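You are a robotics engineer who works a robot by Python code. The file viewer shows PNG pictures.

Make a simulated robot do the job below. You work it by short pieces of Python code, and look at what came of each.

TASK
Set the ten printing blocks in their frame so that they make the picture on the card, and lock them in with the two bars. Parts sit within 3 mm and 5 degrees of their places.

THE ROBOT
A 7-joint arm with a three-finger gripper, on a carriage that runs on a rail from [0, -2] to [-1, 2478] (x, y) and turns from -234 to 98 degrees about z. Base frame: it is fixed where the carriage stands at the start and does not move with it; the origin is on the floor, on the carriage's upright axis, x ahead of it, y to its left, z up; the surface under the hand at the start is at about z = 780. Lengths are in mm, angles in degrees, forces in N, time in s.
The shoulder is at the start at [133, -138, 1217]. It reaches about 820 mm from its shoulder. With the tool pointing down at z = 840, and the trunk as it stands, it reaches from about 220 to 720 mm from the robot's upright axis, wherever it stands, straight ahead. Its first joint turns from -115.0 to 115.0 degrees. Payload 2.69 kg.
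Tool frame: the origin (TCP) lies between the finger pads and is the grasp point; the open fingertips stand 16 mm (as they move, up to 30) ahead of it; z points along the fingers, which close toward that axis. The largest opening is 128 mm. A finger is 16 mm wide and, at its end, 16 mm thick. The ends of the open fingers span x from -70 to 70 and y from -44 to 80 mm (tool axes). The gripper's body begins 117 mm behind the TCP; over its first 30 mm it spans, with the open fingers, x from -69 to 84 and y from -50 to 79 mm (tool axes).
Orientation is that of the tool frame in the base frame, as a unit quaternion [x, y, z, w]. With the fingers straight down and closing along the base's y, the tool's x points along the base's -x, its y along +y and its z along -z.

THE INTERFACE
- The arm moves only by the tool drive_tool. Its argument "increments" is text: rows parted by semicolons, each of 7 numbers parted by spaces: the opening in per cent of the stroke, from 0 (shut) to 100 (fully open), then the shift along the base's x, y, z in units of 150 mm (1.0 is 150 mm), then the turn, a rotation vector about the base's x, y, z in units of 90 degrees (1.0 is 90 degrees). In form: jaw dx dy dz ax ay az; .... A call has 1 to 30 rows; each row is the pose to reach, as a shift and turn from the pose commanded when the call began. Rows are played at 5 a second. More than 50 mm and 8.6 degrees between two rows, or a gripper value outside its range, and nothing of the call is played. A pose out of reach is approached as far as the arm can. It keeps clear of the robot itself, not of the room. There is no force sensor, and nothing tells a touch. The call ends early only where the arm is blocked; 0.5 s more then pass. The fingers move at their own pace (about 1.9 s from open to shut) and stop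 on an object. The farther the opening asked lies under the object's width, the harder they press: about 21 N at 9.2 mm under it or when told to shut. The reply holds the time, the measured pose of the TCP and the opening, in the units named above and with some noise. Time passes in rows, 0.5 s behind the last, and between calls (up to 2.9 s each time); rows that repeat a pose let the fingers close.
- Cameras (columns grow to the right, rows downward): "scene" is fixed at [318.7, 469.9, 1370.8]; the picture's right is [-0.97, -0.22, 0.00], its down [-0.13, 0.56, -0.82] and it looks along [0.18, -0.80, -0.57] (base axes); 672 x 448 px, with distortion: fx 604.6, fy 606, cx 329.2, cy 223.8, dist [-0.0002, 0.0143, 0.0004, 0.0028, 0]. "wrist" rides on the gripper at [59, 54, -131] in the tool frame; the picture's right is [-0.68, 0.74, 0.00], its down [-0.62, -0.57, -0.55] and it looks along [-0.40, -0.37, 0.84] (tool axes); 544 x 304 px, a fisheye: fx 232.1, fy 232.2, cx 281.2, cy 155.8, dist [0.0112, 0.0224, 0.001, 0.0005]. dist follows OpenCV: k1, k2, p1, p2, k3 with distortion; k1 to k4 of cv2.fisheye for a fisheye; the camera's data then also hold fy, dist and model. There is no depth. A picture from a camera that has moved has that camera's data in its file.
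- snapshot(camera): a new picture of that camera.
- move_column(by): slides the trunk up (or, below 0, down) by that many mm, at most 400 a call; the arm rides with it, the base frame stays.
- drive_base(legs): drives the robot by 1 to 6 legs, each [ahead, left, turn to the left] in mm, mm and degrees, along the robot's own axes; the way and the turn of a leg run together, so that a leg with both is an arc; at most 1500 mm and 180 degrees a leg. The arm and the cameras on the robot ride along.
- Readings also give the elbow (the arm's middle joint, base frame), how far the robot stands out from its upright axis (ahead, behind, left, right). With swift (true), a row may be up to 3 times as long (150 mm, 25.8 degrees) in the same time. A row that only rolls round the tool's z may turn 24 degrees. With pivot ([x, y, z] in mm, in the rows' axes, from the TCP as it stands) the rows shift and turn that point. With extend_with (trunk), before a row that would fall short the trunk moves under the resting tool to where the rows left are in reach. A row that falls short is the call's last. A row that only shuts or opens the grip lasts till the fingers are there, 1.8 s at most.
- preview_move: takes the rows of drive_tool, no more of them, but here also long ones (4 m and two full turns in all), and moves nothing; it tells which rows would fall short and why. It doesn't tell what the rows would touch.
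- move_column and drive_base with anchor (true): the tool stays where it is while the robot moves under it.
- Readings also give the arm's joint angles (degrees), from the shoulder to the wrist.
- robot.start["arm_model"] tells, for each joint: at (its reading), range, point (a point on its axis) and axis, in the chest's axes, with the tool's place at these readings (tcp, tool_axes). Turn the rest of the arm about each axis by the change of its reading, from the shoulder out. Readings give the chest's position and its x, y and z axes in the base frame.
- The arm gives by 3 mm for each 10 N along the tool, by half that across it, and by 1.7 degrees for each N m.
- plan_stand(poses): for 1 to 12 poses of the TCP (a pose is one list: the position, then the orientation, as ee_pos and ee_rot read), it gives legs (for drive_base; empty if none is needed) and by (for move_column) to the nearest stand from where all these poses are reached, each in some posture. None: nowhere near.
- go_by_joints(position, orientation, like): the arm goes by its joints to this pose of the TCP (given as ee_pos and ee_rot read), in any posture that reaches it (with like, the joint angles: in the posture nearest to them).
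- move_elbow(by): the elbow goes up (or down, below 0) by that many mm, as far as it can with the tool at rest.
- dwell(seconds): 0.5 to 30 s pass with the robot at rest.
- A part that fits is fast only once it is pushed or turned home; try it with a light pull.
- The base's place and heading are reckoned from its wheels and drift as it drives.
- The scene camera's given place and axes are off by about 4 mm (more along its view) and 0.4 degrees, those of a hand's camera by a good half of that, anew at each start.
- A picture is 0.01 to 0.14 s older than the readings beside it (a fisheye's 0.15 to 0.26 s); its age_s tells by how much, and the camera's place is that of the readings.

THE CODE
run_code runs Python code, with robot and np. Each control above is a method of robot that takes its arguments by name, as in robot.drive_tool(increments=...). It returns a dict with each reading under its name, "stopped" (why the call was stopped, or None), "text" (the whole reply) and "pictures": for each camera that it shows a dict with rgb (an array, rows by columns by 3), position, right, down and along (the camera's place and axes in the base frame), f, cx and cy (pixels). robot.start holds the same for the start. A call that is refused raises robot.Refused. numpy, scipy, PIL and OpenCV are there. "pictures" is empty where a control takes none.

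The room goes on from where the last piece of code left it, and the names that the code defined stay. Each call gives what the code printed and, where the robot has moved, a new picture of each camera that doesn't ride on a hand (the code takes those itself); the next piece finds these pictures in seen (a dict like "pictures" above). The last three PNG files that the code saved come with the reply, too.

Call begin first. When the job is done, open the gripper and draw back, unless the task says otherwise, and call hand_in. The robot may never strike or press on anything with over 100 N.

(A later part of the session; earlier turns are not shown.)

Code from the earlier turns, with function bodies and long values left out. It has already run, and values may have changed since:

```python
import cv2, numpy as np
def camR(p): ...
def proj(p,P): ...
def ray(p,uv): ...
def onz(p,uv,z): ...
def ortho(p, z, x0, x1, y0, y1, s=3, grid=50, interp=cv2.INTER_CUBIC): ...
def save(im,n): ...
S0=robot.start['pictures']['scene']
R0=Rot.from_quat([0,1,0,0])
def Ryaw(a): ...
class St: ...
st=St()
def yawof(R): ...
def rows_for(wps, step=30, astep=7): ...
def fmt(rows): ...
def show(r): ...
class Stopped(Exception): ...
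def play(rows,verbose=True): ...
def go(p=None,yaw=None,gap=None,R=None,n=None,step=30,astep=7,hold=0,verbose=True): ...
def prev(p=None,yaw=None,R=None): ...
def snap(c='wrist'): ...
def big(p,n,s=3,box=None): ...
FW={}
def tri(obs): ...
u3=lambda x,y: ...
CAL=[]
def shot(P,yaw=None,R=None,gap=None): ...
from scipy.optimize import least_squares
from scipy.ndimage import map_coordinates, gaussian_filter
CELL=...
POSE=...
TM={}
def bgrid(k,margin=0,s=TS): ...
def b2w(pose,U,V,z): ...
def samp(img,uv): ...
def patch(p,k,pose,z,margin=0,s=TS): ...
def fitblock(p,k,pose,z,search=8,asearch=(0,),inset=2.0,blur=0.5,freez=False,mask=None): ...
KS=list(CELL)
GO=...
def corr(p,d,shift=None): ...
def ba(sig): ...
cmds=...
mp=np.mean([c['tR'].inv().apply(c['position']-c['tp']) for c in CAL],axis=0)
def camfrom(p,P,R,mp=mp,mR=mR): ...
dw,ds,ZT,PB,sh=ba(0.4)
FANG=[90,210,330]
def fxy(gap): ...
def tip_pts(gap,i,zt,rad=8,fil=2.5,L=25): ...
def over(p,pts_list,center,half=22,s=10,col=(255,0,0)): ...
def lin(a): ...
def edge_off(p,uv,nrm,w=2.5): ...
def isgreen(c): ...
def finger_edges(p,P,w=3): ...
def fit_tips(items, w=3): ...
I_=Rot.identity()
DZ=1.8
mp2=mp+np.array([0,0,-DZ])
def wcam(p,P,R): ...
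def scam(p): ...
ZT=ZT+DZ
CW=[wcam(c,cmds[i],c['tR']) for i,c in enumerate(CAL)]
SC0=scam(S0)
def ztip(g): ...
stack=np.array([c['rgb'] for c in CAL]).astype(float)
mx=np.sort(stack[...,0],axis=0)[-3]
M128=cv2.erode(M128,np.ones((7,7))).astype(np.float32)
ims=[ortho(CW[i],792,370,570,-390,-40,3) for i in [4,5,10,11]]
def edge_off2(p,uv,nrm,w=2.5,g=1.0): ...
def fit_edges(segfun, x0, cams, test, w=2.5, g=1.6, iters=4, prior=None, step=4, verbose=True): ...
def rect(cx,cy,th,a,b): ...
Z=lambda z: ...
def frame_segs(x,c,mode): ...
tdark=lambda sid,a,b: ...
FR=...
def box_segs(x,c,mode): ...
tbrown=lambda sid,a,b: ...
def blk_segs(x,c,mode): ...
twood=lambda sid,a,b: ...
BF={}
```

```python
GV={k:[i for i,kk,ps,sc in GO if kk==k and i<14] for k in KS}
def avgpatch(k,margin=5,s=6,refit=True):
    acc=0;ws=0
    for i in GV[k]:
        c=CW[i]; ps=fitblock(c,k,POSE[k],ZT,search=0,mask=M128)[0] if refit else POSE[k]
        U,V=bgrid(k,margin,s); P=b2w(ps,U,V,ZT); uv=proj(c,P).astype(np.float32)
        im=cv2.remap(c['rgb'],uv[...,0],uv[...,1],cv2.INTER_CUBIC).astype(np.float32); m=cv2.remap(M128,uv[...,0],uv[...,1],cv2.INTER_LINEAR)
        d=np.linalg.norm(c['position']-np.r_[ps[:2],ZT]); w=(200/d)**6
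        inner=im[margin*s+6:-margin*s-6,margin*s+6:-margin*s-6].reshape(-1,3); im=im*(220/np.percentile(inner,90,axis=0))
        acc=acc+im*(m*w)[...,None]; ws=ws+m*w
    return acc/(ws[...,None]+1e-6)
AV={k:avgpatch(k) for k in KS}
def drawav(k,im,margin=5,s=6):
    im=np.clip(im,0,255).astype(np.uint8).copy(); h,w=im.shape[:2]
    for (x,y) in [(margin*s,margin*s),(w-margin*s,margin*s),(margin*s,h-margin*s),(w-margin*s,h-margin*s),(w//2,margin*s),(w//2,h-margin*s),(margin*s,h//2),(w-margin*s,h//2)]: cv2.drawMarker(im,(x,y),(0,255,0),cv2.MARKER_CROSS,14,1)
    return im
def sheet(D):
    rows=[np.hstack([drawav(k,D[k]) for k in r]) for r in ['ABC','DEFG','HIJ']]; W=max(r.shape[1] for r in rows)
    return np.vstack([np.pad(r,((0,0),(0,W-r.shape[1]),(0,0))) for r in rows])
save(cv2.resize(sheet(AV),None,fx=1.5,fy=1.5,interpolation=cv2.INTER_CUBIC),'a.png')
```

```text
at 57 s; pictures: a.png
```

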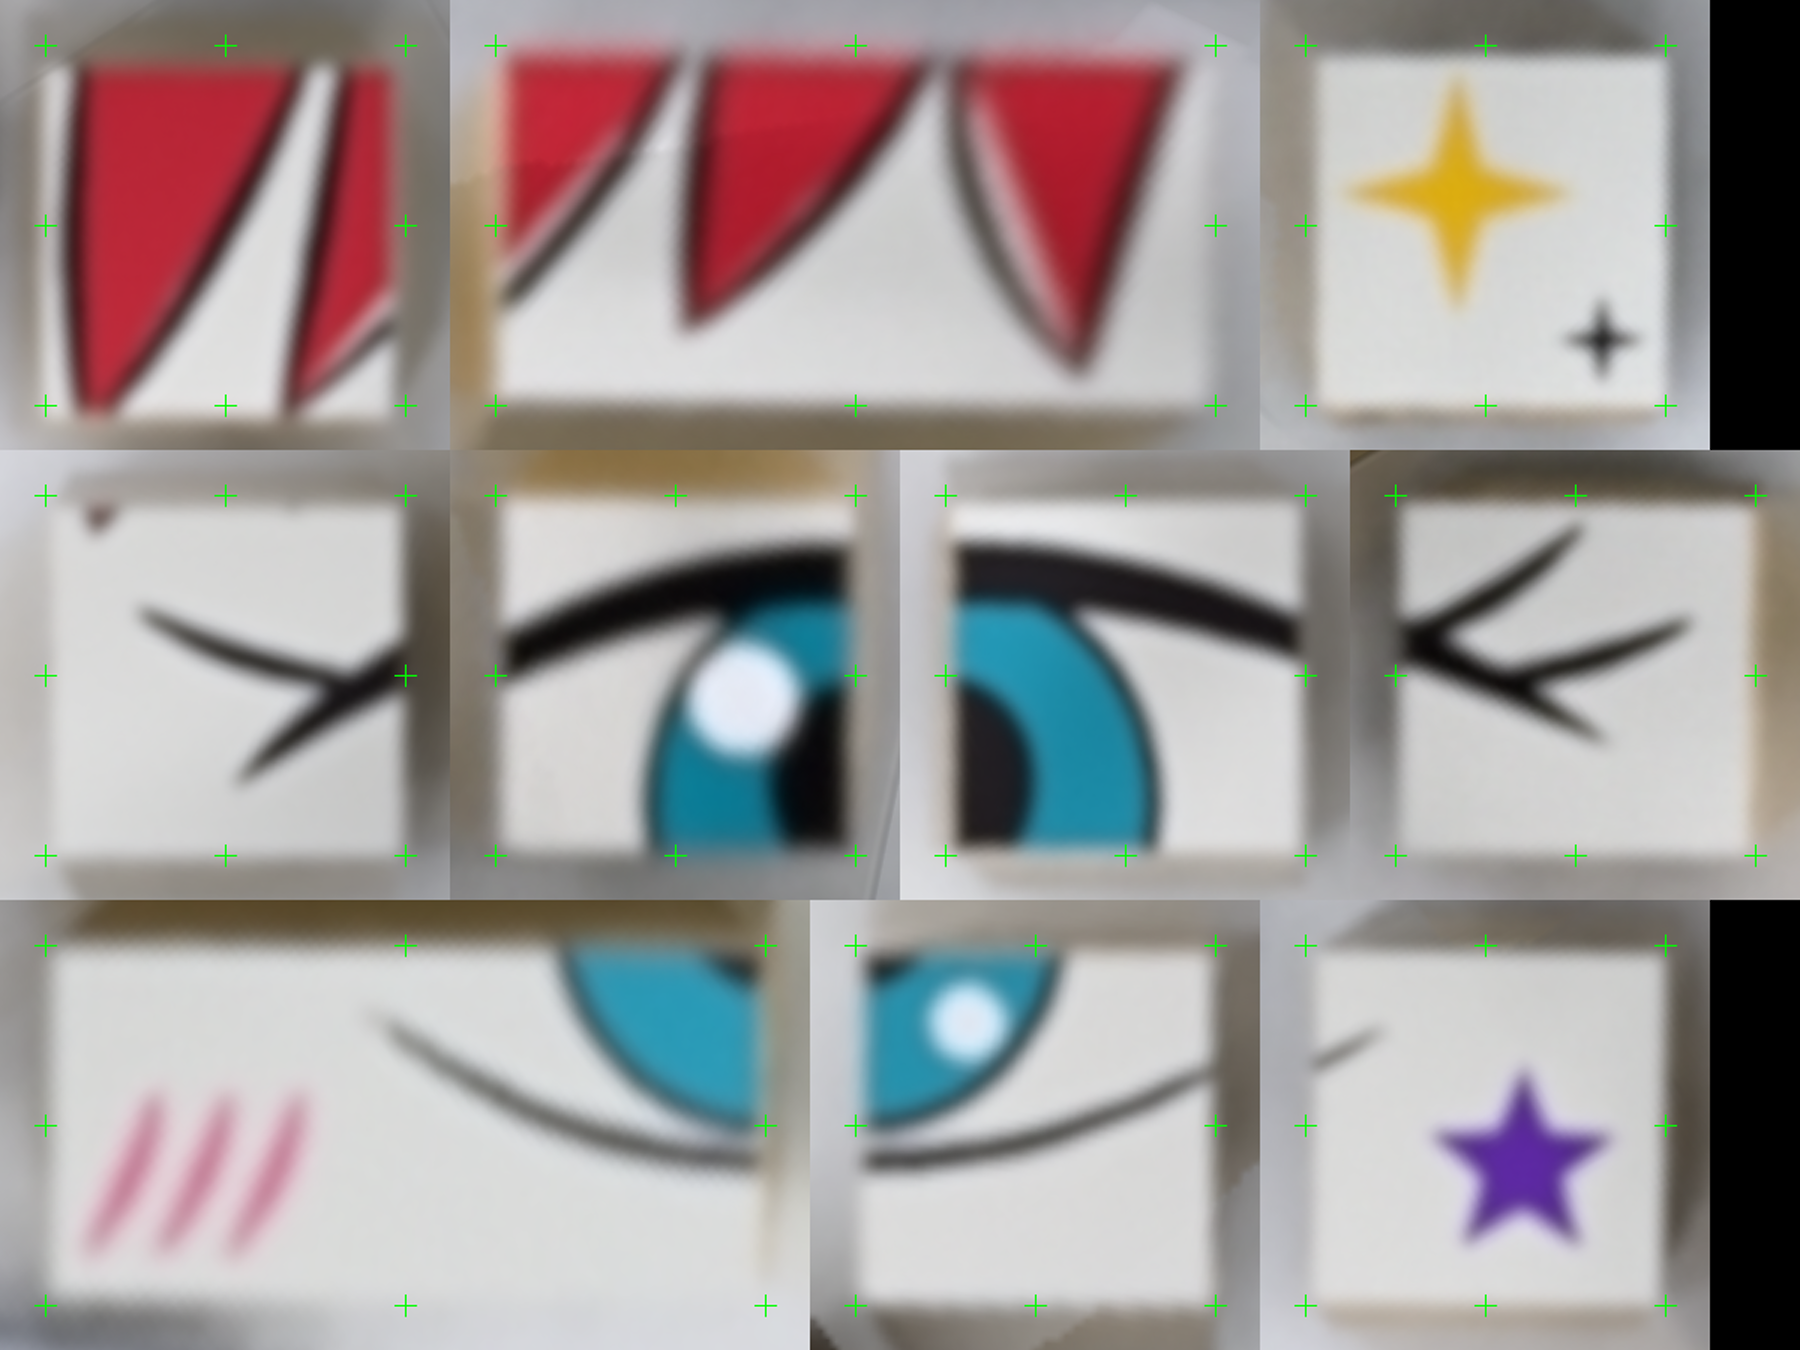

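```python
OFF={'A':(-1.8,.85),'B':(-.55,0),'C':(-.8,-.7),'D':(-.15,-.35),'E':(0,0),'F':(0,-.4),'G':(-.55,-.35),'H':(0,0),'I':(-.3,-.3),'J':(-.15,-.45)}
def avs(k,U,V):
    w=CELL[k][2]*20
    return samp(AV[k],np.stack([(w+5-V)*6-.5,(25-U)*6-.5],-1))
OFF2={}
for k in KS:
    hw=CELL[k][2]*20-.4; hu=19.6; du,dv=OFF[k]; rowsA=[];rhs=[]
    ts=np.linspace(-1.6,1.6,33)
    for (nu,nv) in [(1,0),(-1,0),(0,1),(0,-1)]:
        for t in np.arange(-(hw if nu else hu)+3,(hw if nu else hu)-3,.7):
            u0,v0=(nu*hu,t) if nu else (t,nv*hw)
            pr=avs(k,du+u0+nu*ts,dv+v0+nv*ts); g=np.linalg.norm(np.gradient(gaussian_filter(pr,(2,0)),axis=0),axis=1)
            j=g.argmax()
            if 1<j<31 and g[j]>1.2:
                rowsA.append([nu,nv,np.radians(1)*(-v0*nu+u0*nv),abs(nu)/2,abs(nv)/2]); rhs.append(ts[j])
    A_=np.array(rowsA);b_=np.array(rhs)
    s=least_squares(lambda x:np.r_[A_@x-b_,x[3:]*.3],np.zeros(5),loss='soft_l1',f_scale=.15).x
    OFF2[k]=(du+s[0],dv+s[1],s[2]); print(k,np.round(OFF2[k],2),'size',round(2*hu+s[3],2),round(2*hw+s[4],2),len(b_))
TM0=dict(TM)
for k in KS:
    U,V=bgrid(k); P=b2w(OFF2[k],U,V,0); TM[k]=avs(k,P[...,0],P[...,1]).astype(np.float32)
for k in KS:
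    L=[fitblock(CW[i],k,POSE[k],ZT,search=3,blur=0.2,mask=M128) for i in GV[k]]
    A_=np.array([l[0] for l in L]); POSE[k]=np.median(A_,axis=0); print(k,POSE[k].round(2),A_.std(0).round(2),np.round([l[2] for l in L],3), 'scene',(fitblock(SC0,k,POSE[k],ZT,search=3,blur=.3)[0]-POSE[k]).round(2))
```

```text
A [-2.1   1.21 -0.28] size 38.67 38.61 191
B [-0.79 -0.14 -0.7 ] size 38.45 77.93 306
C [-0.77 -0.8  -0.03] size 39.11 38.93 192
D [-0.82 -0.31  0.37] size 38.97 38.89 192
E [ 0.05  0.03 -0.24] size 38.96 38.35 190
F [-0.03 -0.42  0.  ] size 38.59 38.42 192
G [-0.41 -0.17 -0.44] size 39.11 39.18 191
H [ 0.07  0.11 -0.24] size 39.63 78.24 240
I [-0.6  -0.38 -0.3 ] size 39.16 38.68 190
J [-0.37 -0.51 -0.66] size 39.17 38.87 191
A [ 606.17 -181.06  -86.26] [0.23 0.34 0.05] [0.996 0.979 0.979 0.998 0.997 0.986 0.999 0.999 0.998 0.998] scene [ 0.32 -0.1  -0.04]
B [ 664.04 -286.3     1.23] [0.43 0.16 0.25] [0.953 0.956 0.984 0.996 0.986 0.995 0.996] scene [ 0.35 -0.65  0.07]
C [423.45  -0.03 -85.8 ] [0.46 0.21 0.08] [0.999 0.996 0.975 0.957] scene [ 0.04 -0.2   0.  ]
D [ 604.53 -118.15  -26.24] [0.22 0.23 0.18] [0.989 0.993 0.965 0.992 0.994 0.992 0.996 0.995 0.992] scene [ 0.03 -0.3   0.29]
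E [ 568.   -346.52   71.  ] [0.4  0.32 0.12] [0.982 0.997 0.987 0.998 0.987 0.998] scene [ 0.11 -0.69  0.39]
F [586.9   -3.41 -62.8 ] [0.22 0.42 0.13] [0.994 0.997 0.986 0.974 0.998 0.998 0.973 0.999] scene [ 0.08 -0.46 -0.58]
G [ 592.47 -281.73 -170.84] [0.31 0.23 0.15] [0.928 0.951 0.986 0.995 0.998 0.983 0.981] scene [ 0.2  -0.72  0.16]
H [ 670.35   -2.53 -170.84] [0.22 0.38 0.08] [0.999 0.98  0.98  0.996 0.988] scene [ 0.19 -0.62  0.12]
I [510.88  12.14 -28.62] [0.33 0.51 0.21] [0.999 0.962 0.998 0.991 0.973 0.949 0.991] scene [ 0.03 -0.28  0.11]
J [ 667.   -185.09  -72.31] [0.3  0.24 0.27] [0.962 0.989 0.959 0.994 0.992 0.998 0.995] scene [ 0.1  -0.5  -0.27]
at 57 s; pictures: none, as the robot has not moved
```

```python
BW=39.3
FR=np.array([465.3,-201.1,0,136.6,176.7,10.4,791.5,782.6])
BARS={'LB':np.array([468.1,-62.85,-0.05,175.5,15.5]),'SB':np.array([462.7,-349.2,-9.6,119.6,15.5])}
def rects(excl=()):
    out={k:(*POSE[k],BW,BW+40*(CELL[k][2]-1)) for k in KS if k not in excl}
    for k,v in BARS.items():
        if k not in excl: out[k]=tuple(v)
    return out
def drect(P,r):
    c,s=np.cos(np.radians(r[2])),np.sin(np.radians(r[2])); d=np.atleast_2d(P)[:,:2]-np.array(r[:2])
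    u=np.abs(c*d[:,0]+s*d[:,1])-r[3]/2; v=np.abs(-s*d[:,0]+c*d[:,1])-r[4]/2
    return np.hypot(np.maximum(u,0),np.maximum(v,0))+np.minimum(np.maximum(u,v),0)
def fingers(P,yaw,gap): return np.array(P[:2])+Ryaw(yaw).apply(np.c_[fxy(gap),np.zeros(3)])[:,:2]
def clearance(P,yaw,gaps,excl=()):
    F=np.vstack([fingers(P,yaw,g) for g in np.linspace(*gaps,4)]); best=(99,None)
    for k,r in rects(excl).items():
        d=drect(F,r).min()-8
        if d<best[0]: best=(round(d,1),k)
    d=712+7-F[:,0].max()-8
    if d<best[0]: best=(round(d,1),'card')
    return best
DIRYAW={'L':0,'D':90,'R':180,'U':-90}
def pinch(pose,d,off=0,w=BW):
    # third finger toward picture side d; off: pinch line shifted toward the third finger
    yaw=pose[2]+DIRYAW[d]; R=(w/2+8)/np.cos(np.radians(30)); ey=np.array([-np.sin(np.radians(yaw)),np.cos(np.radians(yaw))])
    return np.array(pose[:2])+ey*(R/2+off),yaw,2*(R-8)
wrap=lambda a,lo=-210:(a-lo)%360+lo
for k in 'ACDEFGIJ':
    for d in 'LDRU':
        print(k,d,'yaw %.0f'%wrap(POSE[k][2]+DIRYAW[d]),[(off,*map(str,clearance(pinch(POSE[k],d,off)[0],pinch(POSE[k],d,off)[1],(47,55),(k,)))) for off in (-10,-5,0,5,10)])
```

```text
A L yaw -86 [(-10, '-11.2', 'J'), (-5, '-16.0', 'J'), (0, '-17.7', 'J'), (5, '-18.9', 'J'), (10, '-20.1', 'J')]
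A D yaw 4 [(-10, '-7.9', 'D'), (-5, '-12.2', 'D'), (0, '-16.5', 'D'), (5, '-20.9', 'D'), (10, '-25.2', 'D')]
A R yaw 94 [(-10, '-2.3', 'D'), (-5, '-2.0', 'D'), (0, '0.5', 'D'), (5, '3.0', 'D'), (10, '5.5', 'D')]
A U yaw -176 [(-10, '0.0', 'J'), (-5, '-2.1', 'J'), (0, '-1.2', 'J'), (5, '0.0', 'J'), (10, '1.2', 'J')]
C L yaw -86 [(-10, '11.5', 'I'), (-5, '6.5', 'I'), (0, '1.5', 'I'), (5, '-3.5', 'I'), (10, '-8.4', 'I')]
C D yaw 4 [(-10, '24.4', 'I'), (-5, '22.9', 'I'), (0, '22.2', 'I'), (5, '22.4', 'I'), (10, '23.3', 'I')]
C R yaw 94 [(-10, '17.2', 'LB'), (-5, '16.9', 'LB'), (0, '16.5', 'LB'), (5, '16.1', 'LB'), (10, '15.8', 'LB')]
C U yaw -176 [(-10, '5.7', 'LB'), (-5, '0.7', 'LB'), (0, '-4.3', 'LB'), (5, '-9.3', 'LB'), (10, '-14.3', 'LB')]
D L yaw -26 [(-10, '10.0', 'A'), (-5, '14.8', 'A'), (0, '19.7', 'A'), (5, '24.6', 'A'), (10, '23.4', 'H')]
D D yaw 64 [(-10, '2.7', 'A'), (-5, '5.2', 'A'), (0, '7.7', 'A'), (5, '10.2', 'A'), (10, '12.3', 'LB')]
D R yaw -206 [(-10, '-0.7', 'A'), (-5, '-4.8', 'A'), (0, '-5.5', 'A'), (5, '-3.9', 'A'), (10, '-1.4', 'A')]
D U yaw -116 [(-10, '14.8', 'A'), (-5, '12.0', 'A'), (0, '9.5', 'A'), (5, '7.0', 'A'), (10, '4.5', 'A')]
E L yaw 71 [(-10, '10.9', 'G'), (-5, '8.5', 'G'), (0, '6.2', 'G'), (5, '4.2', 'G'), (10, '4.1', 'G')]
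E D yaw -199 [(-10, '24.2', 'SB'), (-5, '19.8', 'SB'), (0, '15.5', 'SB'), (5, '11.1', 'SB'), (10, '7.1', 'SB')]
E R yaw -109 [(-10, '5.2', 'G'), (-5, '3.9', 'G'), (0, '4.6', 'G'), (5, '6.8', 'G'), (10, '9.2', 'G')]
E U yaw -19 [(-10, '-4.1', 'G'), (-5, '-8.6', 'G'), (0, '-13.0', 'G'), (5, '-17.4', 'G'), (10, '-21.8', 'G')]
F L yaw -63 [(-10, '15.5', 'H'), (-5, '10.7', 'H'), (0, '5.9', 'H'), (5, '1.2', 'H'), (10, '-3.6', 'H')]
F D yaw 27 [(-10, '20.7', 'LB'), (-5, '23.5', 'H'), (0, '25.1', 'H'), (5, '26.4', 'I'), (10, '22.5', 'I')]
F R yaw 117 [(-10, '23.2', 'I'), (-5, '20.4', 'I'), (0, '17.6', 'I'), (5, '15.2', 'I'), (10, '13.7', 'I')]
F U yaw -153 [(-10, '19.5', 'I'), (-5, '23.6', 'I'), (0, '26.2', 'H'), (5, '24.7', 'H'), (10, '23.1', 'H')]
G L yaw -171 [(-10, '5.2', 'E'), (-5, '1.6', 'E'), (0, '-0.1', 'E'), (5, '-0.1', 'E'), (10, '1.5', 'E')]
G D yaw -81 [(-10, '2.7', 'B'), (-5, '-2.2', 'B'), (0, '-7.2', 'B'), (5, '-12.1', 'B'), (10, '-17.1', 'B')]
G R yaw 9 [(-10, '11.7', 'B'), (-5, '12.4', 'B'), (0, '13.1', 'B'), (5, '13.8', 'B'), (10, '11.8', 'A')]
G U yaw 99 [(-10, '21.0', 'E'), (-5, '17.8', 'E'), (0, '15.3', 'E'), (5, '13.0', 'E'), (10, '10.6', 'E')]
I L yaw -29 [(-10, '25.3', 'F'), (-5, '21.2', 'F'), (0, '17.2', 'F'), (5, '13.6', 'F'), (10, '10.6', 'F')]
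I D yaw 61 [(-10, '26.6', 'LB'), (-5, '23.5', 'C'), (0, '20.8', 'C'), (5, '18.8', 'C'), (10, '17.7', 'C')]
I R yaw -209 [(-10, '9.1', 'F'), (-5, '11.4', 'F'), (0, '14.1', 'LB'), (5, '9.7', 'LB'), (10, '5.3', 'LB')]
I U yaw -119 [(-10, '9.6', 'F'), (-5, '6.8', 'F'), (0, '3.9', 'F'), (5, '1.1', 'F'), (10, '-1.7', 'F')]
J L yaw -72 [(-10, '4.5', 'card'), (-5, '-0.3', 'card'), (0, '-5.0', 'card'), (5, '-9.8', 'card'), (10, '-14.6', 'card')]
J D yaw 18 [(-10, '7.6', 'A'), (-5, '4.8', 'A'), (0, '3.4', 'A'), (5, '2.2', 'A'), (10, '1.0', 'A')]
J R yaw 108 [(-10, '-7.4', 'A'), (-5, '-9.1', 'A'), (0, '-8.2', 'A'), (5, '-7.0', 'A'), (10, '-5.8', 'A')]
J U yaw -162 [(-10, '0.1', 'A'), (-5, '1.3', 'A'), (0, '2.5', 'A'), (5, '-0.5', 'B'), (10, '-4.1', 'B')]
at 57 s; pictures: none, as the robot has not moved
```

```python
TC=wcam(FW[48],[0,0,0],I_)
uu,vv=np.meshgrid(np.arange(544),np.arange(304)); RAYS=ray(TC,np.c_[uu.ravel(),vv.ravel()]).astype(np.float32)
CIRC=(np.hypot(uu-281.2,vv-155.8)<266)
_mc={}
def fmask(gap,pad=1.2):
    key=(round(gap),pad)
    if key in _mc: return _mc[key]
    R=gap/2+8; zt=ztip(gap); sph=[]
    for a in FANG:
        e=np.array([np.cos(np.radians(a)),np.sin(np.radians(a)),0]); t=np.array([-e[1],e[0],0])
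        def cap(r0,z0,r1,z1,rad0,rad1=None,t0=0,t1=0,n=14):
            rad1=rad0 if rad1 is None else rad1
            for f in np.linspace(0,1,n): sph.append((e*(r0+(r1-r0)*f)+Z(z0+(z1-z0)*f)+t*(t0+(t1-t0)*f),rad0+(rad1-rad0)*f))
        cap(R,zt-3,R,zt-32,8)
        cap(R+8,zt-31,R+8,zt-31,7.5,t0=-7,t1=7,n=4)
        cap(R+1,zt-38,R+1,zt-64,9.5); cap(R+8,zt-34,R+9,zt-68,7)
        cap(R+10,zt-70,R+10,zt-70,8.5,t0=-7,t1=7,n=4)
        cap(R+6,zt-76,38,-108,9.5,10.5,n=24)
    m=np.ones(len(RAYS),bool)
    for c,r in sph:
        d=(c-TC['position']).astype(np.float32); L=np.linalg.norm(d); m&=(RAYS@(d/L))<np.cos(np.arcsin(min(1,(r+pad)/L)))
    _mc[key]=(m.reshape(304,544)&CIRC).astype(np.float32); return _mc[key]
ims=[]
for g in [128,64,48,10]:
    im=FW[g]['rgb'].copy(); m=fmask(g); im[(cv2.morphologyEx(m,cv2.MORPH_GRADIENT,np.ones((2,2)))>0)]=(255,0,0); ims.append(cv2.resize(im,None,fx=1.7,fy=1.7))
save(np.vstack([np.hstack(ims[:2]),np.hstack(ims[2:])]),'a.png')
```

```text
at 57 s; pictures: a.png
```

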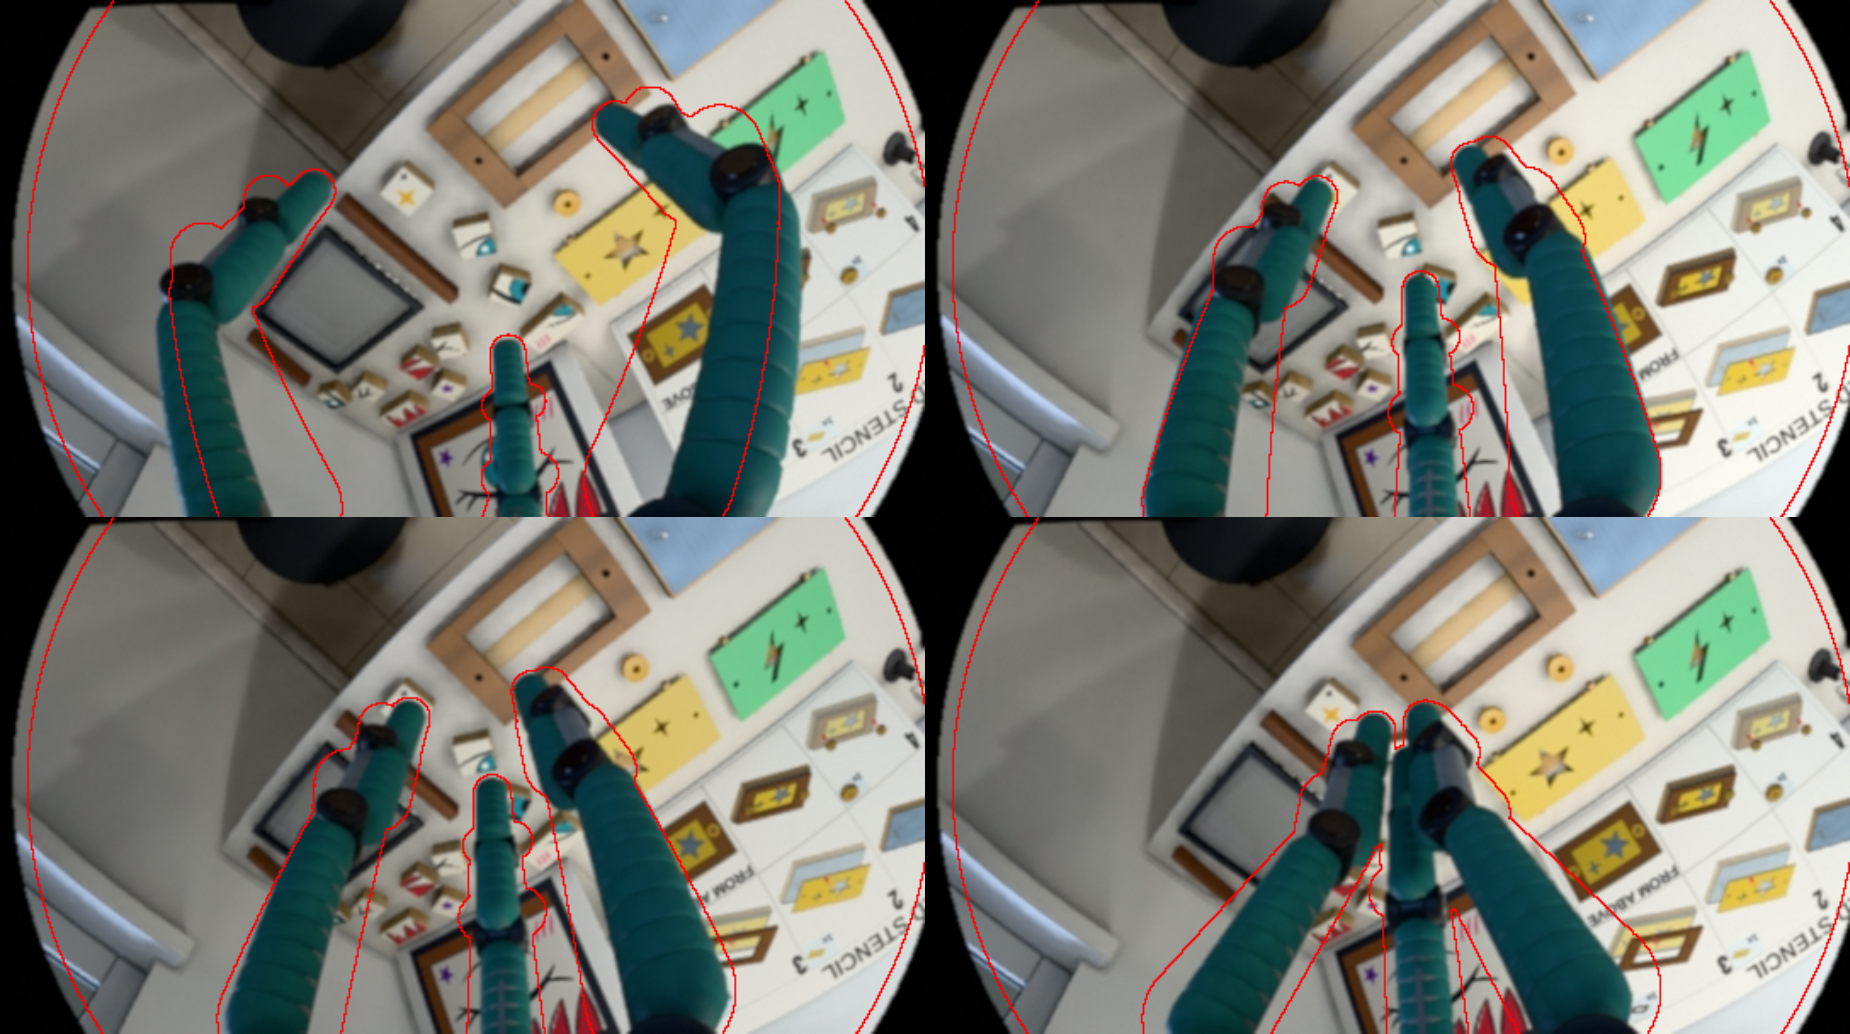

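```python
_mc={}
def fmask(gap,pad=1.0):
    key=(round(gap),pad)
    if key in _mc: return _mc[key]
    R=gap/2+8; zt=ztip(gap); sph=[]
    for a in FANG:
        e=np.array([np.cos(np.radians(a)),np.sin(np.radians(a)),0]); t=np.array([-e[1],e[0],0])
        def cap(r0,z0,r1,z1,rad0,rad1=None,t0=0,t1=0,n=14):
            rad1=rad0 if rad1 is None else rad1
            for f in np.linspace(0,1,n): sph.append((e*(r0+(r1-r0)*f)+Z(z0+(z1-z0)*f)+t*(t0+(t1-t0)*f),rad0+(rad1-rad0)*f))
        cap(R,zt-3.5,R,zt-34,8)
        cap(R+8,zt-36,R+8,zt-36,6.5,t0=-5,t1=5,n=4)
        cap(R+1,zt-42,R+1,zt-70,9); cap(R+8,zt-38,R+9,zt-74,6.5)
        cap(R+10,zt-76,R+10,zt-76,7.5,t0=-5,t1=5,n=4)
        cap(R+8,zt-80,42,-112,8.5,9,n=24)
    m=np.ones(len(RAYS),bool)
    for c,r in sph:
        d=(c-TC['position']).astype(np.float32); L=np.linalg.norm(d); m&=(RAYS@(d/L))<np.cos(np.arcsin(min(1,(r+pad)/L)))
    _mc[key]=(m.reshape(304,544)&CIRC).astype(np.float32); return _mc[key]
def look():
    st.last=robot.dwell(seconds=0.5); w=snap('wrist'); c=wcam(w,st.p,w['tR']); c['mask']=fmask(w['gap']); c['P']=st.p.copy(); c['R']=st.R
    return c
def slook(): return scam(snap('scene'))
def drawrect(im,c,r,z,s,col=(255,0,0),o=(0,0)):
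    for A,B,n in rect(*r):
        uv=proj(c,np.linspace(A,B,12)+Z(z)); uv=(uv-o+.5)*s-.5
        cv2.polylines(im,[np.round(uv*16).astype(np.int32)],False,col,1,cv2.LINE_AA,4)
def view(c,name,items=(),s=4,box=(140,30,420,270),ret=False):
    im=cv2.resize(c['rgb'][box[1]:box[3],box[0]:box[2]],None,fx=s,fy=s,interpolation=cv2.INTER_CUBIC)
    for r,z in items: drawrect(im,c,r,z,s,o=np.array(box[:2]))
    if ret: return im
    save(im,name)
brect=lambda k,ps=None:(*(POSE[k] if ps is None else ps),BW,BW+40*(CELL[k][2]-1))
ZB={k:ZT for k in KS}
P,yaw,g=pinch(POSE['C'],'D'); print(P,yaw,g)
go([*P,870],yaw,gap=58)
go([*P,803+15+30],hold=2)
c=look(); print(fitblock(c,'C',POSE['C'],ZT,search=0,mask=c['mask'],blur=.2),POSE['C'])
view(c,'a.png',[(brect('C'),ZT)])
```

```text
[422.27755564  15.88624744] 4.202342902502224 47.8549397723726
pos [421.7, 14.3, 870.0] err [-0.6 -1.6  0. ] rerr [-0.2 -0.1 -0.1] yaw 4.1 gap 58.6 elb [327.3, -27.5, 1359.6] q [35.7, -60.3, 25.3, 137.5, -5.7, 19.8, 16.3] out 219.0 chz 1117.7 
pos [422.6, 15.4, 847.3] err [ 0.3 -0.5 -0.7] rerr [-0.1 -0.1 -0.2] yaw 4.0 gap 58.1 elb [347.3, -18.7, 1347.9] q [36.1, -60.7, 30.3, 137.6, -4.3, 13.9, 18.0] out 218.0 chz 1117.7 
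(array([423.78240958,  -1.08511957, -85.69412584]), np.float64(803.1439347102081), 0.9642427411498183) [423.44736183  -0.03456871 -85.7976571 ]
at 64 s; pictures: scene, a.png
```

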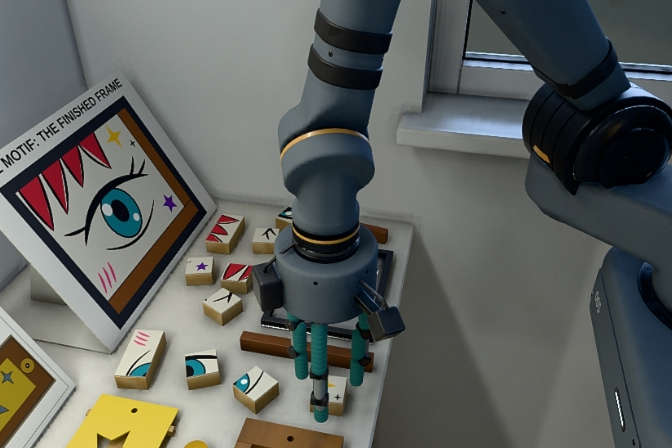

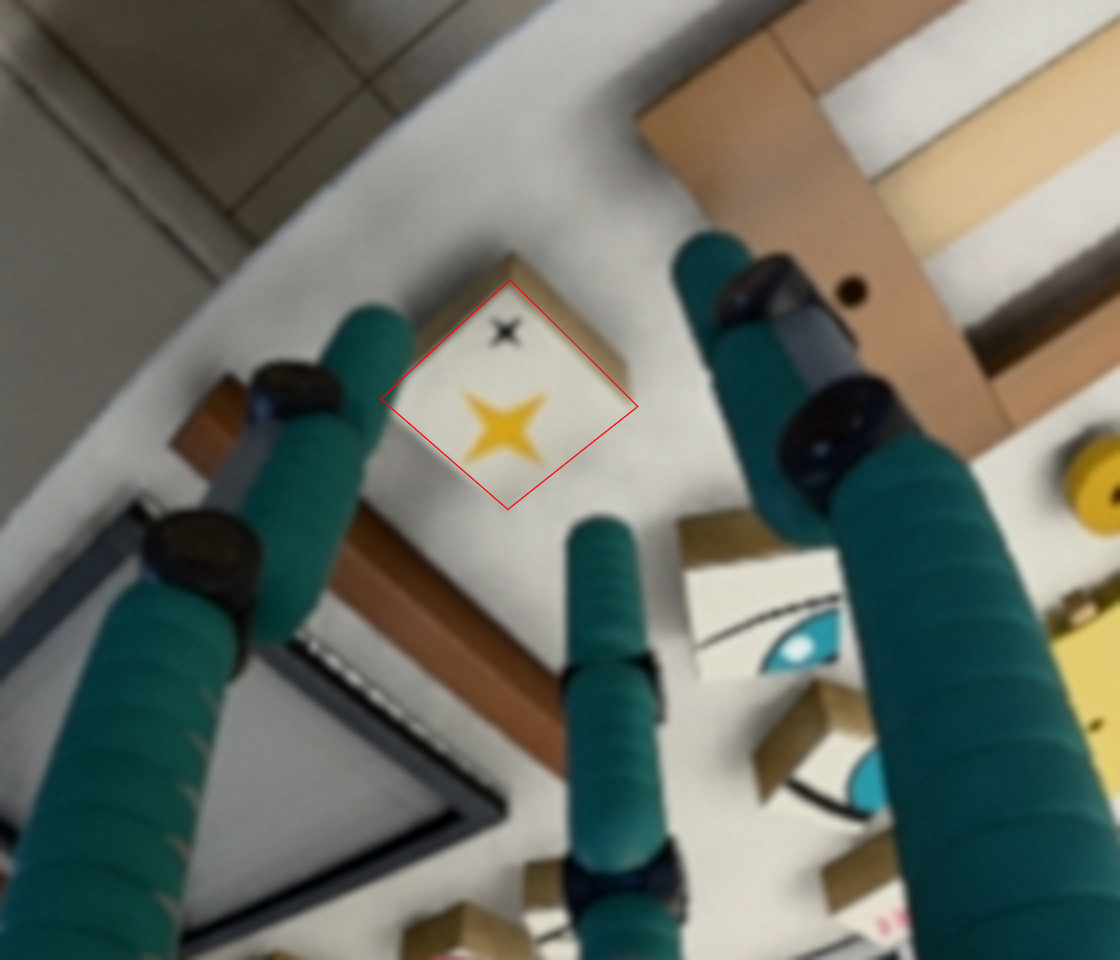

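```python
go([470,-20,880])
r=robot.move_column(by=-80,anchor=True); st.last=r; show(r); print(r['text'])
c=look()
def locate(c,ks=None,minsc=.93):
    obs=[]
    for k in (ks or KS):
        U,V=bgrid(k,0,0.2); uv=proj(c,b2w(POSE[k],U,V,ZB[k])); H_,W_=c['rgb'].shape[:2]
        m=c.get('mask',np.ones((H_,W_),np.float32))
        if (samp(m[...,None],uv)[...,0]>.99).mean()<.7: continue
        ps,_,sc=fitblock(c,k,POSE[k],ZB[k],search=0,mask=m,blur=.2)
        if sc>minsc and np.linalg.norm(ps[:2]-POSE[k][:2])<5: obs.append((k,ps,sc))
    print(' '.join('%s(%.1f %.1f %.1f|%.2f)'%(k,*(ps-POSE[k]),sc) for k,ps,sc in obs))
    if len(obs)<2: return None
    def res(d):
        q=dict(c); q['position']=c['position']+d
        return np.concatenate([proj(q,np.r_[POSE[k][:2],ZB[k]])-proj(c,np.r_[ps[:2],ZB[k]]) for k,ps,sc in obs]+[d*.1])
    s=least_squares(res,np.zeros(3),loss='soft_l1',f_scale=.2); print('hand is off by',s.x.round(2),'rms',s.fun.std().round(2)); return s.x
locate(c)
ims=[ortho(q,795,370,730,-30,130,3,grid=25) for q in [CW[0],CW[1],CW[8],CW[13]]]
save(np.hstack(ims),'a.png')
```

```text
pos [469.1, -20.6, 878.4] err [-0.9 -0.6 -1.6] rerr [-0.1 -0.1 -0.2] yaw 4.0 gap 58.4 elb [343.4, -53.3, 1357.5] q [37.4, -51.9, 27.5, 127.6, -7.5, 28.7, 3.4] out 219.0 chz 1117.7 
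pos [469.4, -20.5, 880.0] err [-0.6 -0.5  0. ] rerr [-0.1 -0.1 -0.2] yaw 4.0 gap 58.4 elb [290.2, -65.0, 1307.0] q [36.5, -50.9, 14.9, 122.1, -13.3, 49.9, -2.6] out 218.0 chz 1038.1 
time_s: 66.9
ee_pos: [469.4, -20.5, 880.0]
ee_rot: [-0.035, 0.999, -0.001, 0.001]
finger_gap: 58.4
joint angles: [36.5, -50.9, 14.9, 122.1, -13.3, 49.9, -2.6]
elbow: [290.2, -65.0, 1307.0]
trunk travel left (down, up): [-654.0, 336.0]
robot x, y, heading: [-1.6, -1.3, 0.0]
stands out: [538.0, 218.0, 2687.0, 218.0]
chest position: [-0.1, 2.0, 1038.1]
chest axes: [[1.0, 0.0, -0.0001], [0.0, 1.0, 0.0], [0.0001, 0.0, 1.0]]
B(0.3 -0.9 0.4|0.95) C(-0.5 -0.3 -0.0|1.00)
hand is off by [ 0.49  0.19 -0.52] rms 0.04
at 67 s; pictures: scene, a.png
```

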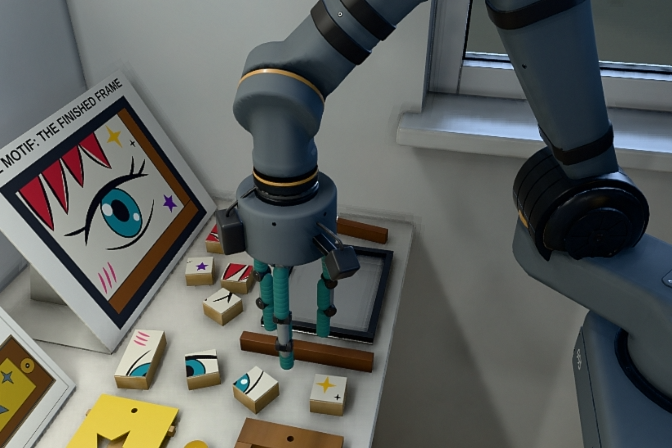

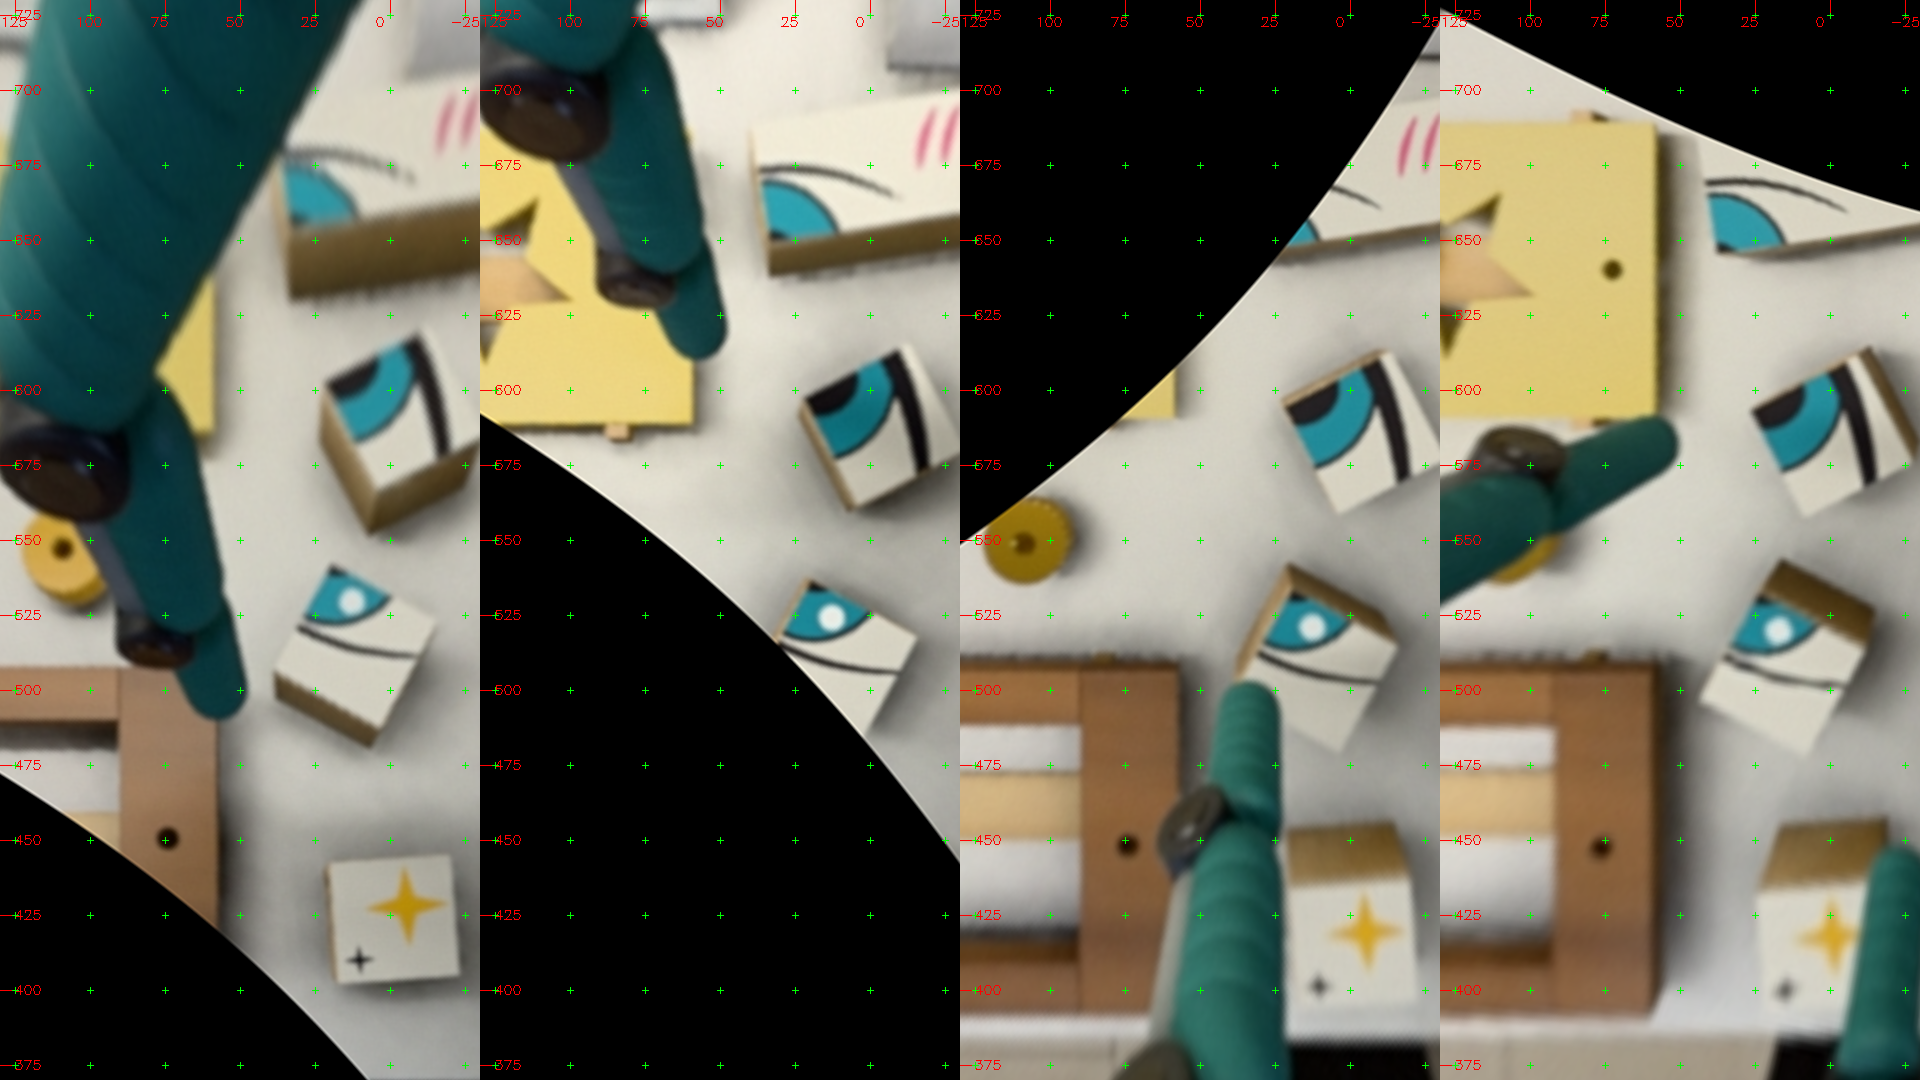

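```python
OBST={'wood':(450,157,0,122,200),'yellow':(640,138,0,104,160),'nut':(548,108,0,32,32)}
def rects(excl=()):
    out={k:(*POSE[k],BW,BW+40*(CELL[k][2]-1)) for k in KS if k not in excl}
    for k,v in BARS.items():
        if k not in excl: out[k]=tuple(v)
    out.update(OBST); return out
P,yaw,g=pinch(POSE['C'],'L',-4); print(P,yaw,clearance(P,yaw,(44,56),('C',)))
go([*P,870],yaw,gap=56)
go([*P,803+12+30],hold=2)
c=look(); print(fitblock(c,'C',POSE['C'],ZT,search=0,mask=c['mask'],blur=.2),POSE['C']); locate(c)
view(c,'a.png',[(brect('C'),ZT)])
```

```text
[435.37893205   0.84212157] -85.79765709749778 (np.float64(5.0), 'I')
pos [435.1, -0.1, 869.4] err [-0.3 -0.9 -0.6] rerr [ 0.2 -0.2 -0.3] yaw -86.1 gap 57.2 elb [278.4, -44.6, 1318.3] q [24.7, -40.3, 8.1, 135.9, -10.7, 41.7, 90.9] out 219.0 chz 1038.1 
pos [434.8, 1.0, 843.4] err [-0.6  0.2 -1.6] rerr [ 0.2 -0.2 -0.2] yaw -86.0 gap 57.2 elb [296.3, -38.3, 1312.7] q [24.6, -40.2, 12.6, 138.4, -8.5, 33.5, 92.9] out 218.0 chz 1037.9 
(array([423.82121395,  -0.82405535, -85.75045749]), np.float64(803.1439347102081), 0.9539954120174666) [423.44736183  -0.03456871 -85.7976571 ]
A(1.2 -2.0 -0.2|0.96) B(2.3 -3.0 0.3|0.96) C(0.4 -0.8 0.0|0.95) D(1.2 -1.8 -0.2|0.97) F(1.7 -1.5 -0.1|1.00) G(0.9 -2.4 -0.4|0.94) I(0.9 -0.8 -0.2|0.99) J(1.5 -2.4 0.2|0.95)
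hand is off by [-0.62  0.67 -1.01] rms 0.2
at 72 s; pictures: scene, a.png
```

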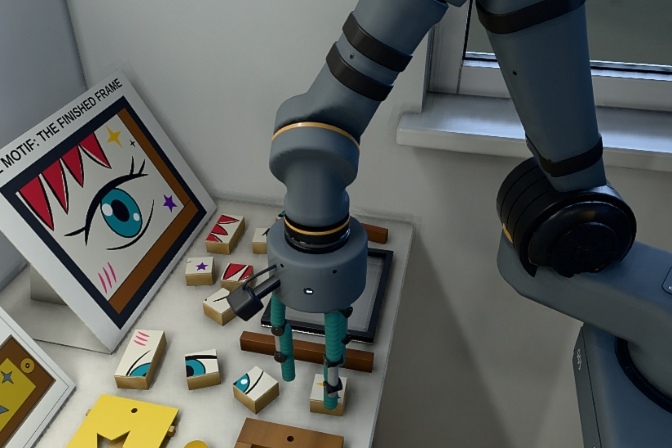

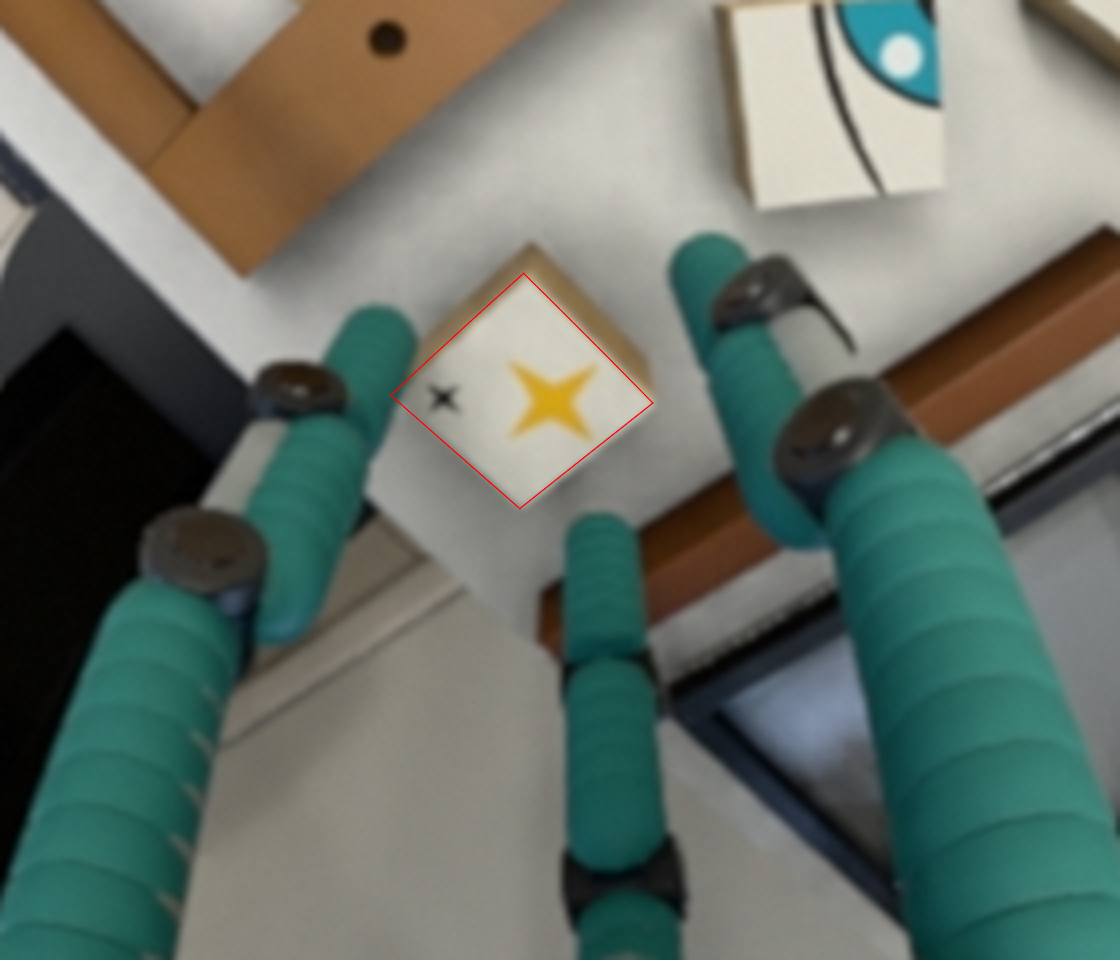

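```python
go([P[0]+.5,P[1]-.7,824],hold=2,step=8)
c=look(); print(fitblock(c,'C',POSE['C'],ZT,search=0,mask=c['mask'],blur=.2),POSE['C']); locate(c)
a=view(c,'',[(brect('C'),ZT)],ret=True,s=3)
go(gap=41,hold=4)
c=look(); print(fitblock(c,'C',POSE['C'],ZT,search=0,mask=c['mask'],blur=.2),POSE['C']); locate(c)
b=view(c,'',[(brect('C'),ZT)],ret=True,s=3); save(np.hstack([a,b]),'a.png')
```

```text
pos [435.6, -0.5, 823.4] err [-0.3 -0.6 -0.6] rerr [ 0.2 -0.2 -0.2] yaw -86.0 gap 56.8 elb [318.0, -32.5, 1302.2] q [24.7, -40.1, 16.8, 139.9, -6.7, 27.0, 94.4] out 219.0 chz 1037.7 
(array([423.26353926,  -0.55065326, -85.90907627]), np.float64(803.1439347102081), 0.9657208165816349) [423.44736183  -0.03456871 -85.7976571 ]
A(0.8 -1.9 -0.2|0.96) B(2.1 -3.0 0.2|0.96) C(-0.2 -0.5 -0.1|0.97) D(0.8 -1.6 -0.2|0.97) F(1.3 -1.2 -0.1|1.00) I(0.4 -0.6 -0.2|0.99)
hand is off by [-0.2   0.27 -1.08] rms 0.21
pos [435.6, -0.5, 823.4] err [-0.3 -0.6 -0.6] rerr [ 0.2 -0.2 -0.2] yaw -86.0 gap 46.8 elb [318.0, -32.5, 1302.2] q [24.7, -40.1, 16.7, 139.9, -6.8, 27.0, 94.4] out 219.0 chz 1037.7 
(array([423.77989156,  -1.2519712 , -85.34000031]), np.float64(803.1439347102081), 0.9495146577227153) [423.44736183  -0.03456871 -85.7976571 ]
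A(0.8 -1.7 -0.2|0.96) B(2.0 -2.7 0.2|0.95) C(0.3 -1.2 0.5|0.95) D(0.8 -1.5 -0.2|0.97) F(1.3 -1.2 -0.1|1.00) I(0.4 -0.5 -0.2|0.99)
hand is off by [-0.52  0.72 -0.71] rms 0.24
at 80 s; pictures: scene, a.png
```

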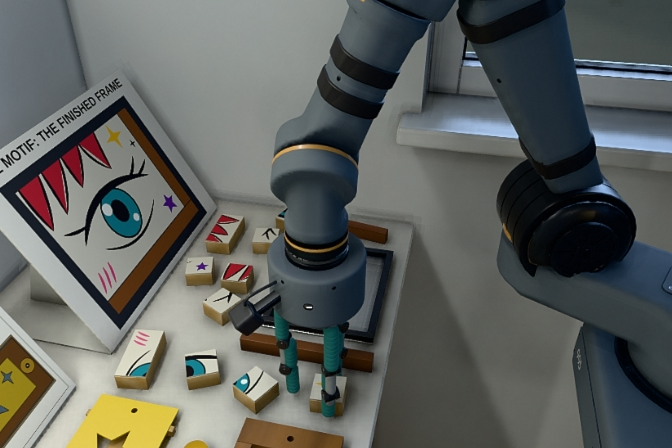

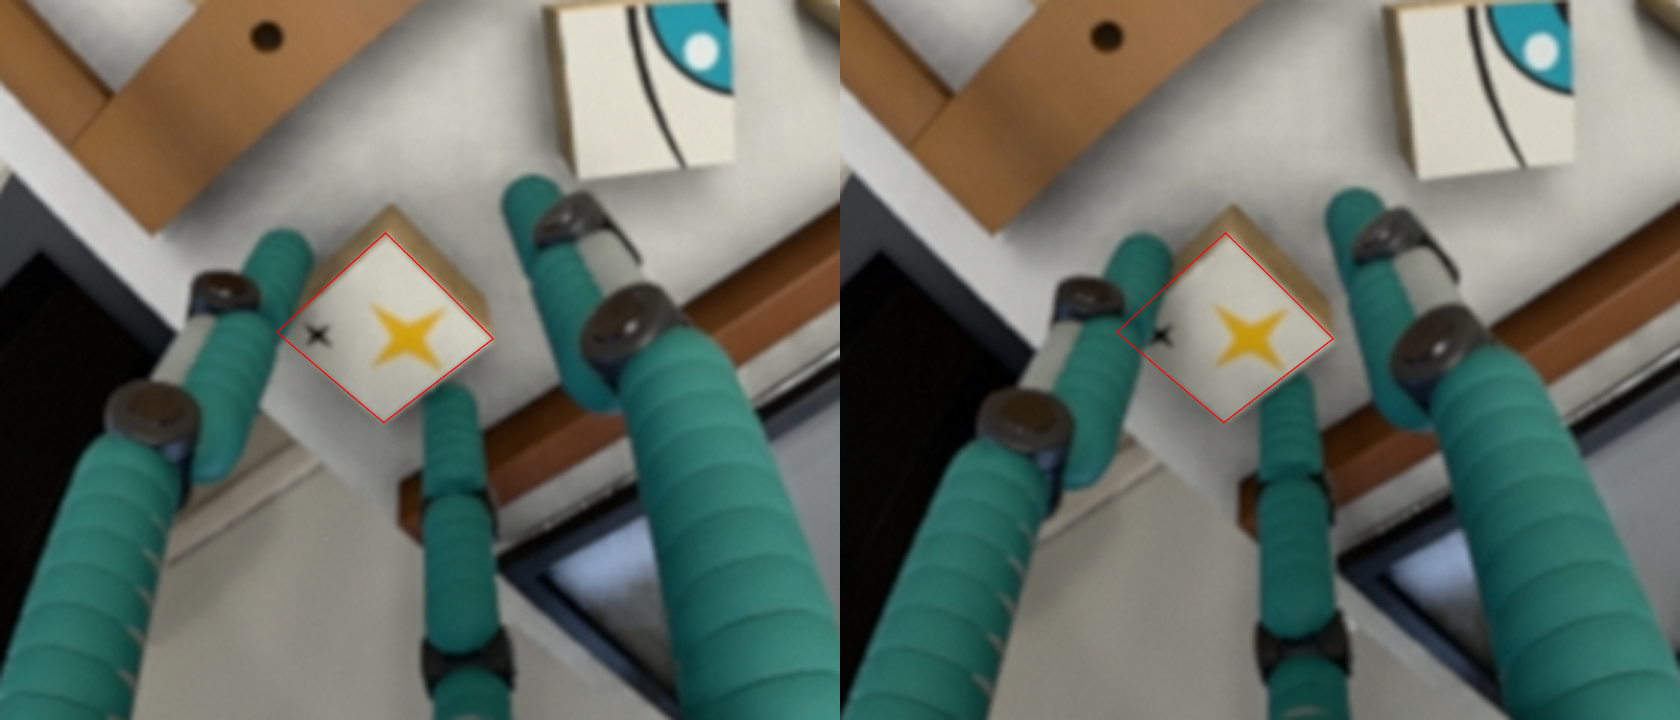

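```python
def inhand(c,k,guess,ztool):
    # block pose in a frame fixed to the tool (tool at origin, yaw 0); ztool: height of the top relative to the TCP
    q=wcam(c,[0,0,0],R0); ps,_,sc=fitblock(q,k,guess,ztool,search=0,mask=c['mask'],blur=.15); return ps,sc,q
def to_tool(pose,P,yaw):
    d=np.array(pose[:2])-np.array(P[:2]); cs,sn=np.cos(np.radians(yaw)),np.sin(np.radians(yaw))
    return np.array([cs*d[0]+sn*d[1],-sn*d[0]+cs*d[1],(pose[2]-yaw+180)%360-180])
def tcp_for(pose,h,lo=-210):
    yaw=wrap(pose[2]-h[2],lo); cs,sn=np.cos(np.radians(yaw)),np.sin(np.radians(yaw))
    return np.array(pose[:2])-np.array([cs*h[0]-sn*h[1],sn*h[0]+cs*h[1]]),yaw
ZH=ZT-823
h0,sc,q=inhand(c,'C',to_tool(POSE['C'],st.p,yawof(st.R)),ZH); print('on table',h0,sc)
go(st.p+[0,0,12],step=4)
go(st.p+[0,0,35],step=10)
c=look(); h,sc,q=inhand(c,'C',h0,ZH); print('lifted',h,sc, fitblock(q,'C',h,ZH,search=0,mask=c['mask'],blur=.15,freez=True))
view(q,'a.png',[(brect('C',h),ZH),(brect('C',h),ZH-23.5)])
```

```text
on table [  0.21644136 -11.83195181   0.67092806] 0.9478277385006703
pos [435.9, -0.4, 835.6] err [ 0.  -0.5 -0.4] rerr [ 0.2 -0.2 -0.2] yaw -86.0 gap 46.8 elb [303.0, -36.7, 1306.4] q [24.6, -39.8, 14.4, 139.0, -7.7, 30.7, 93.3] out 219.0 chz 1037.6 
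pos [435.6, -1.2, 870.3] err [-0.3 -1.3 -0.7] rerr [ 0.  -0.2 -0.2] yaw -86.0 gap 46.8 elb [274.7, -42.2, 1317.6] q [24.2, -39.2, 7.9, 135.9, -10.8, 42.0, 90.1] out 218.0 chz 1037.6 
lifted [  0.17060565 -11.75777841   0.51964996] 0.9417838266284416 (array([  4.09702504, -15.71657588,   1.42675298]), np.float64(-29.219079365337972), 0.9488209994352953)
at 82 s; pictures: scene, a.png
```

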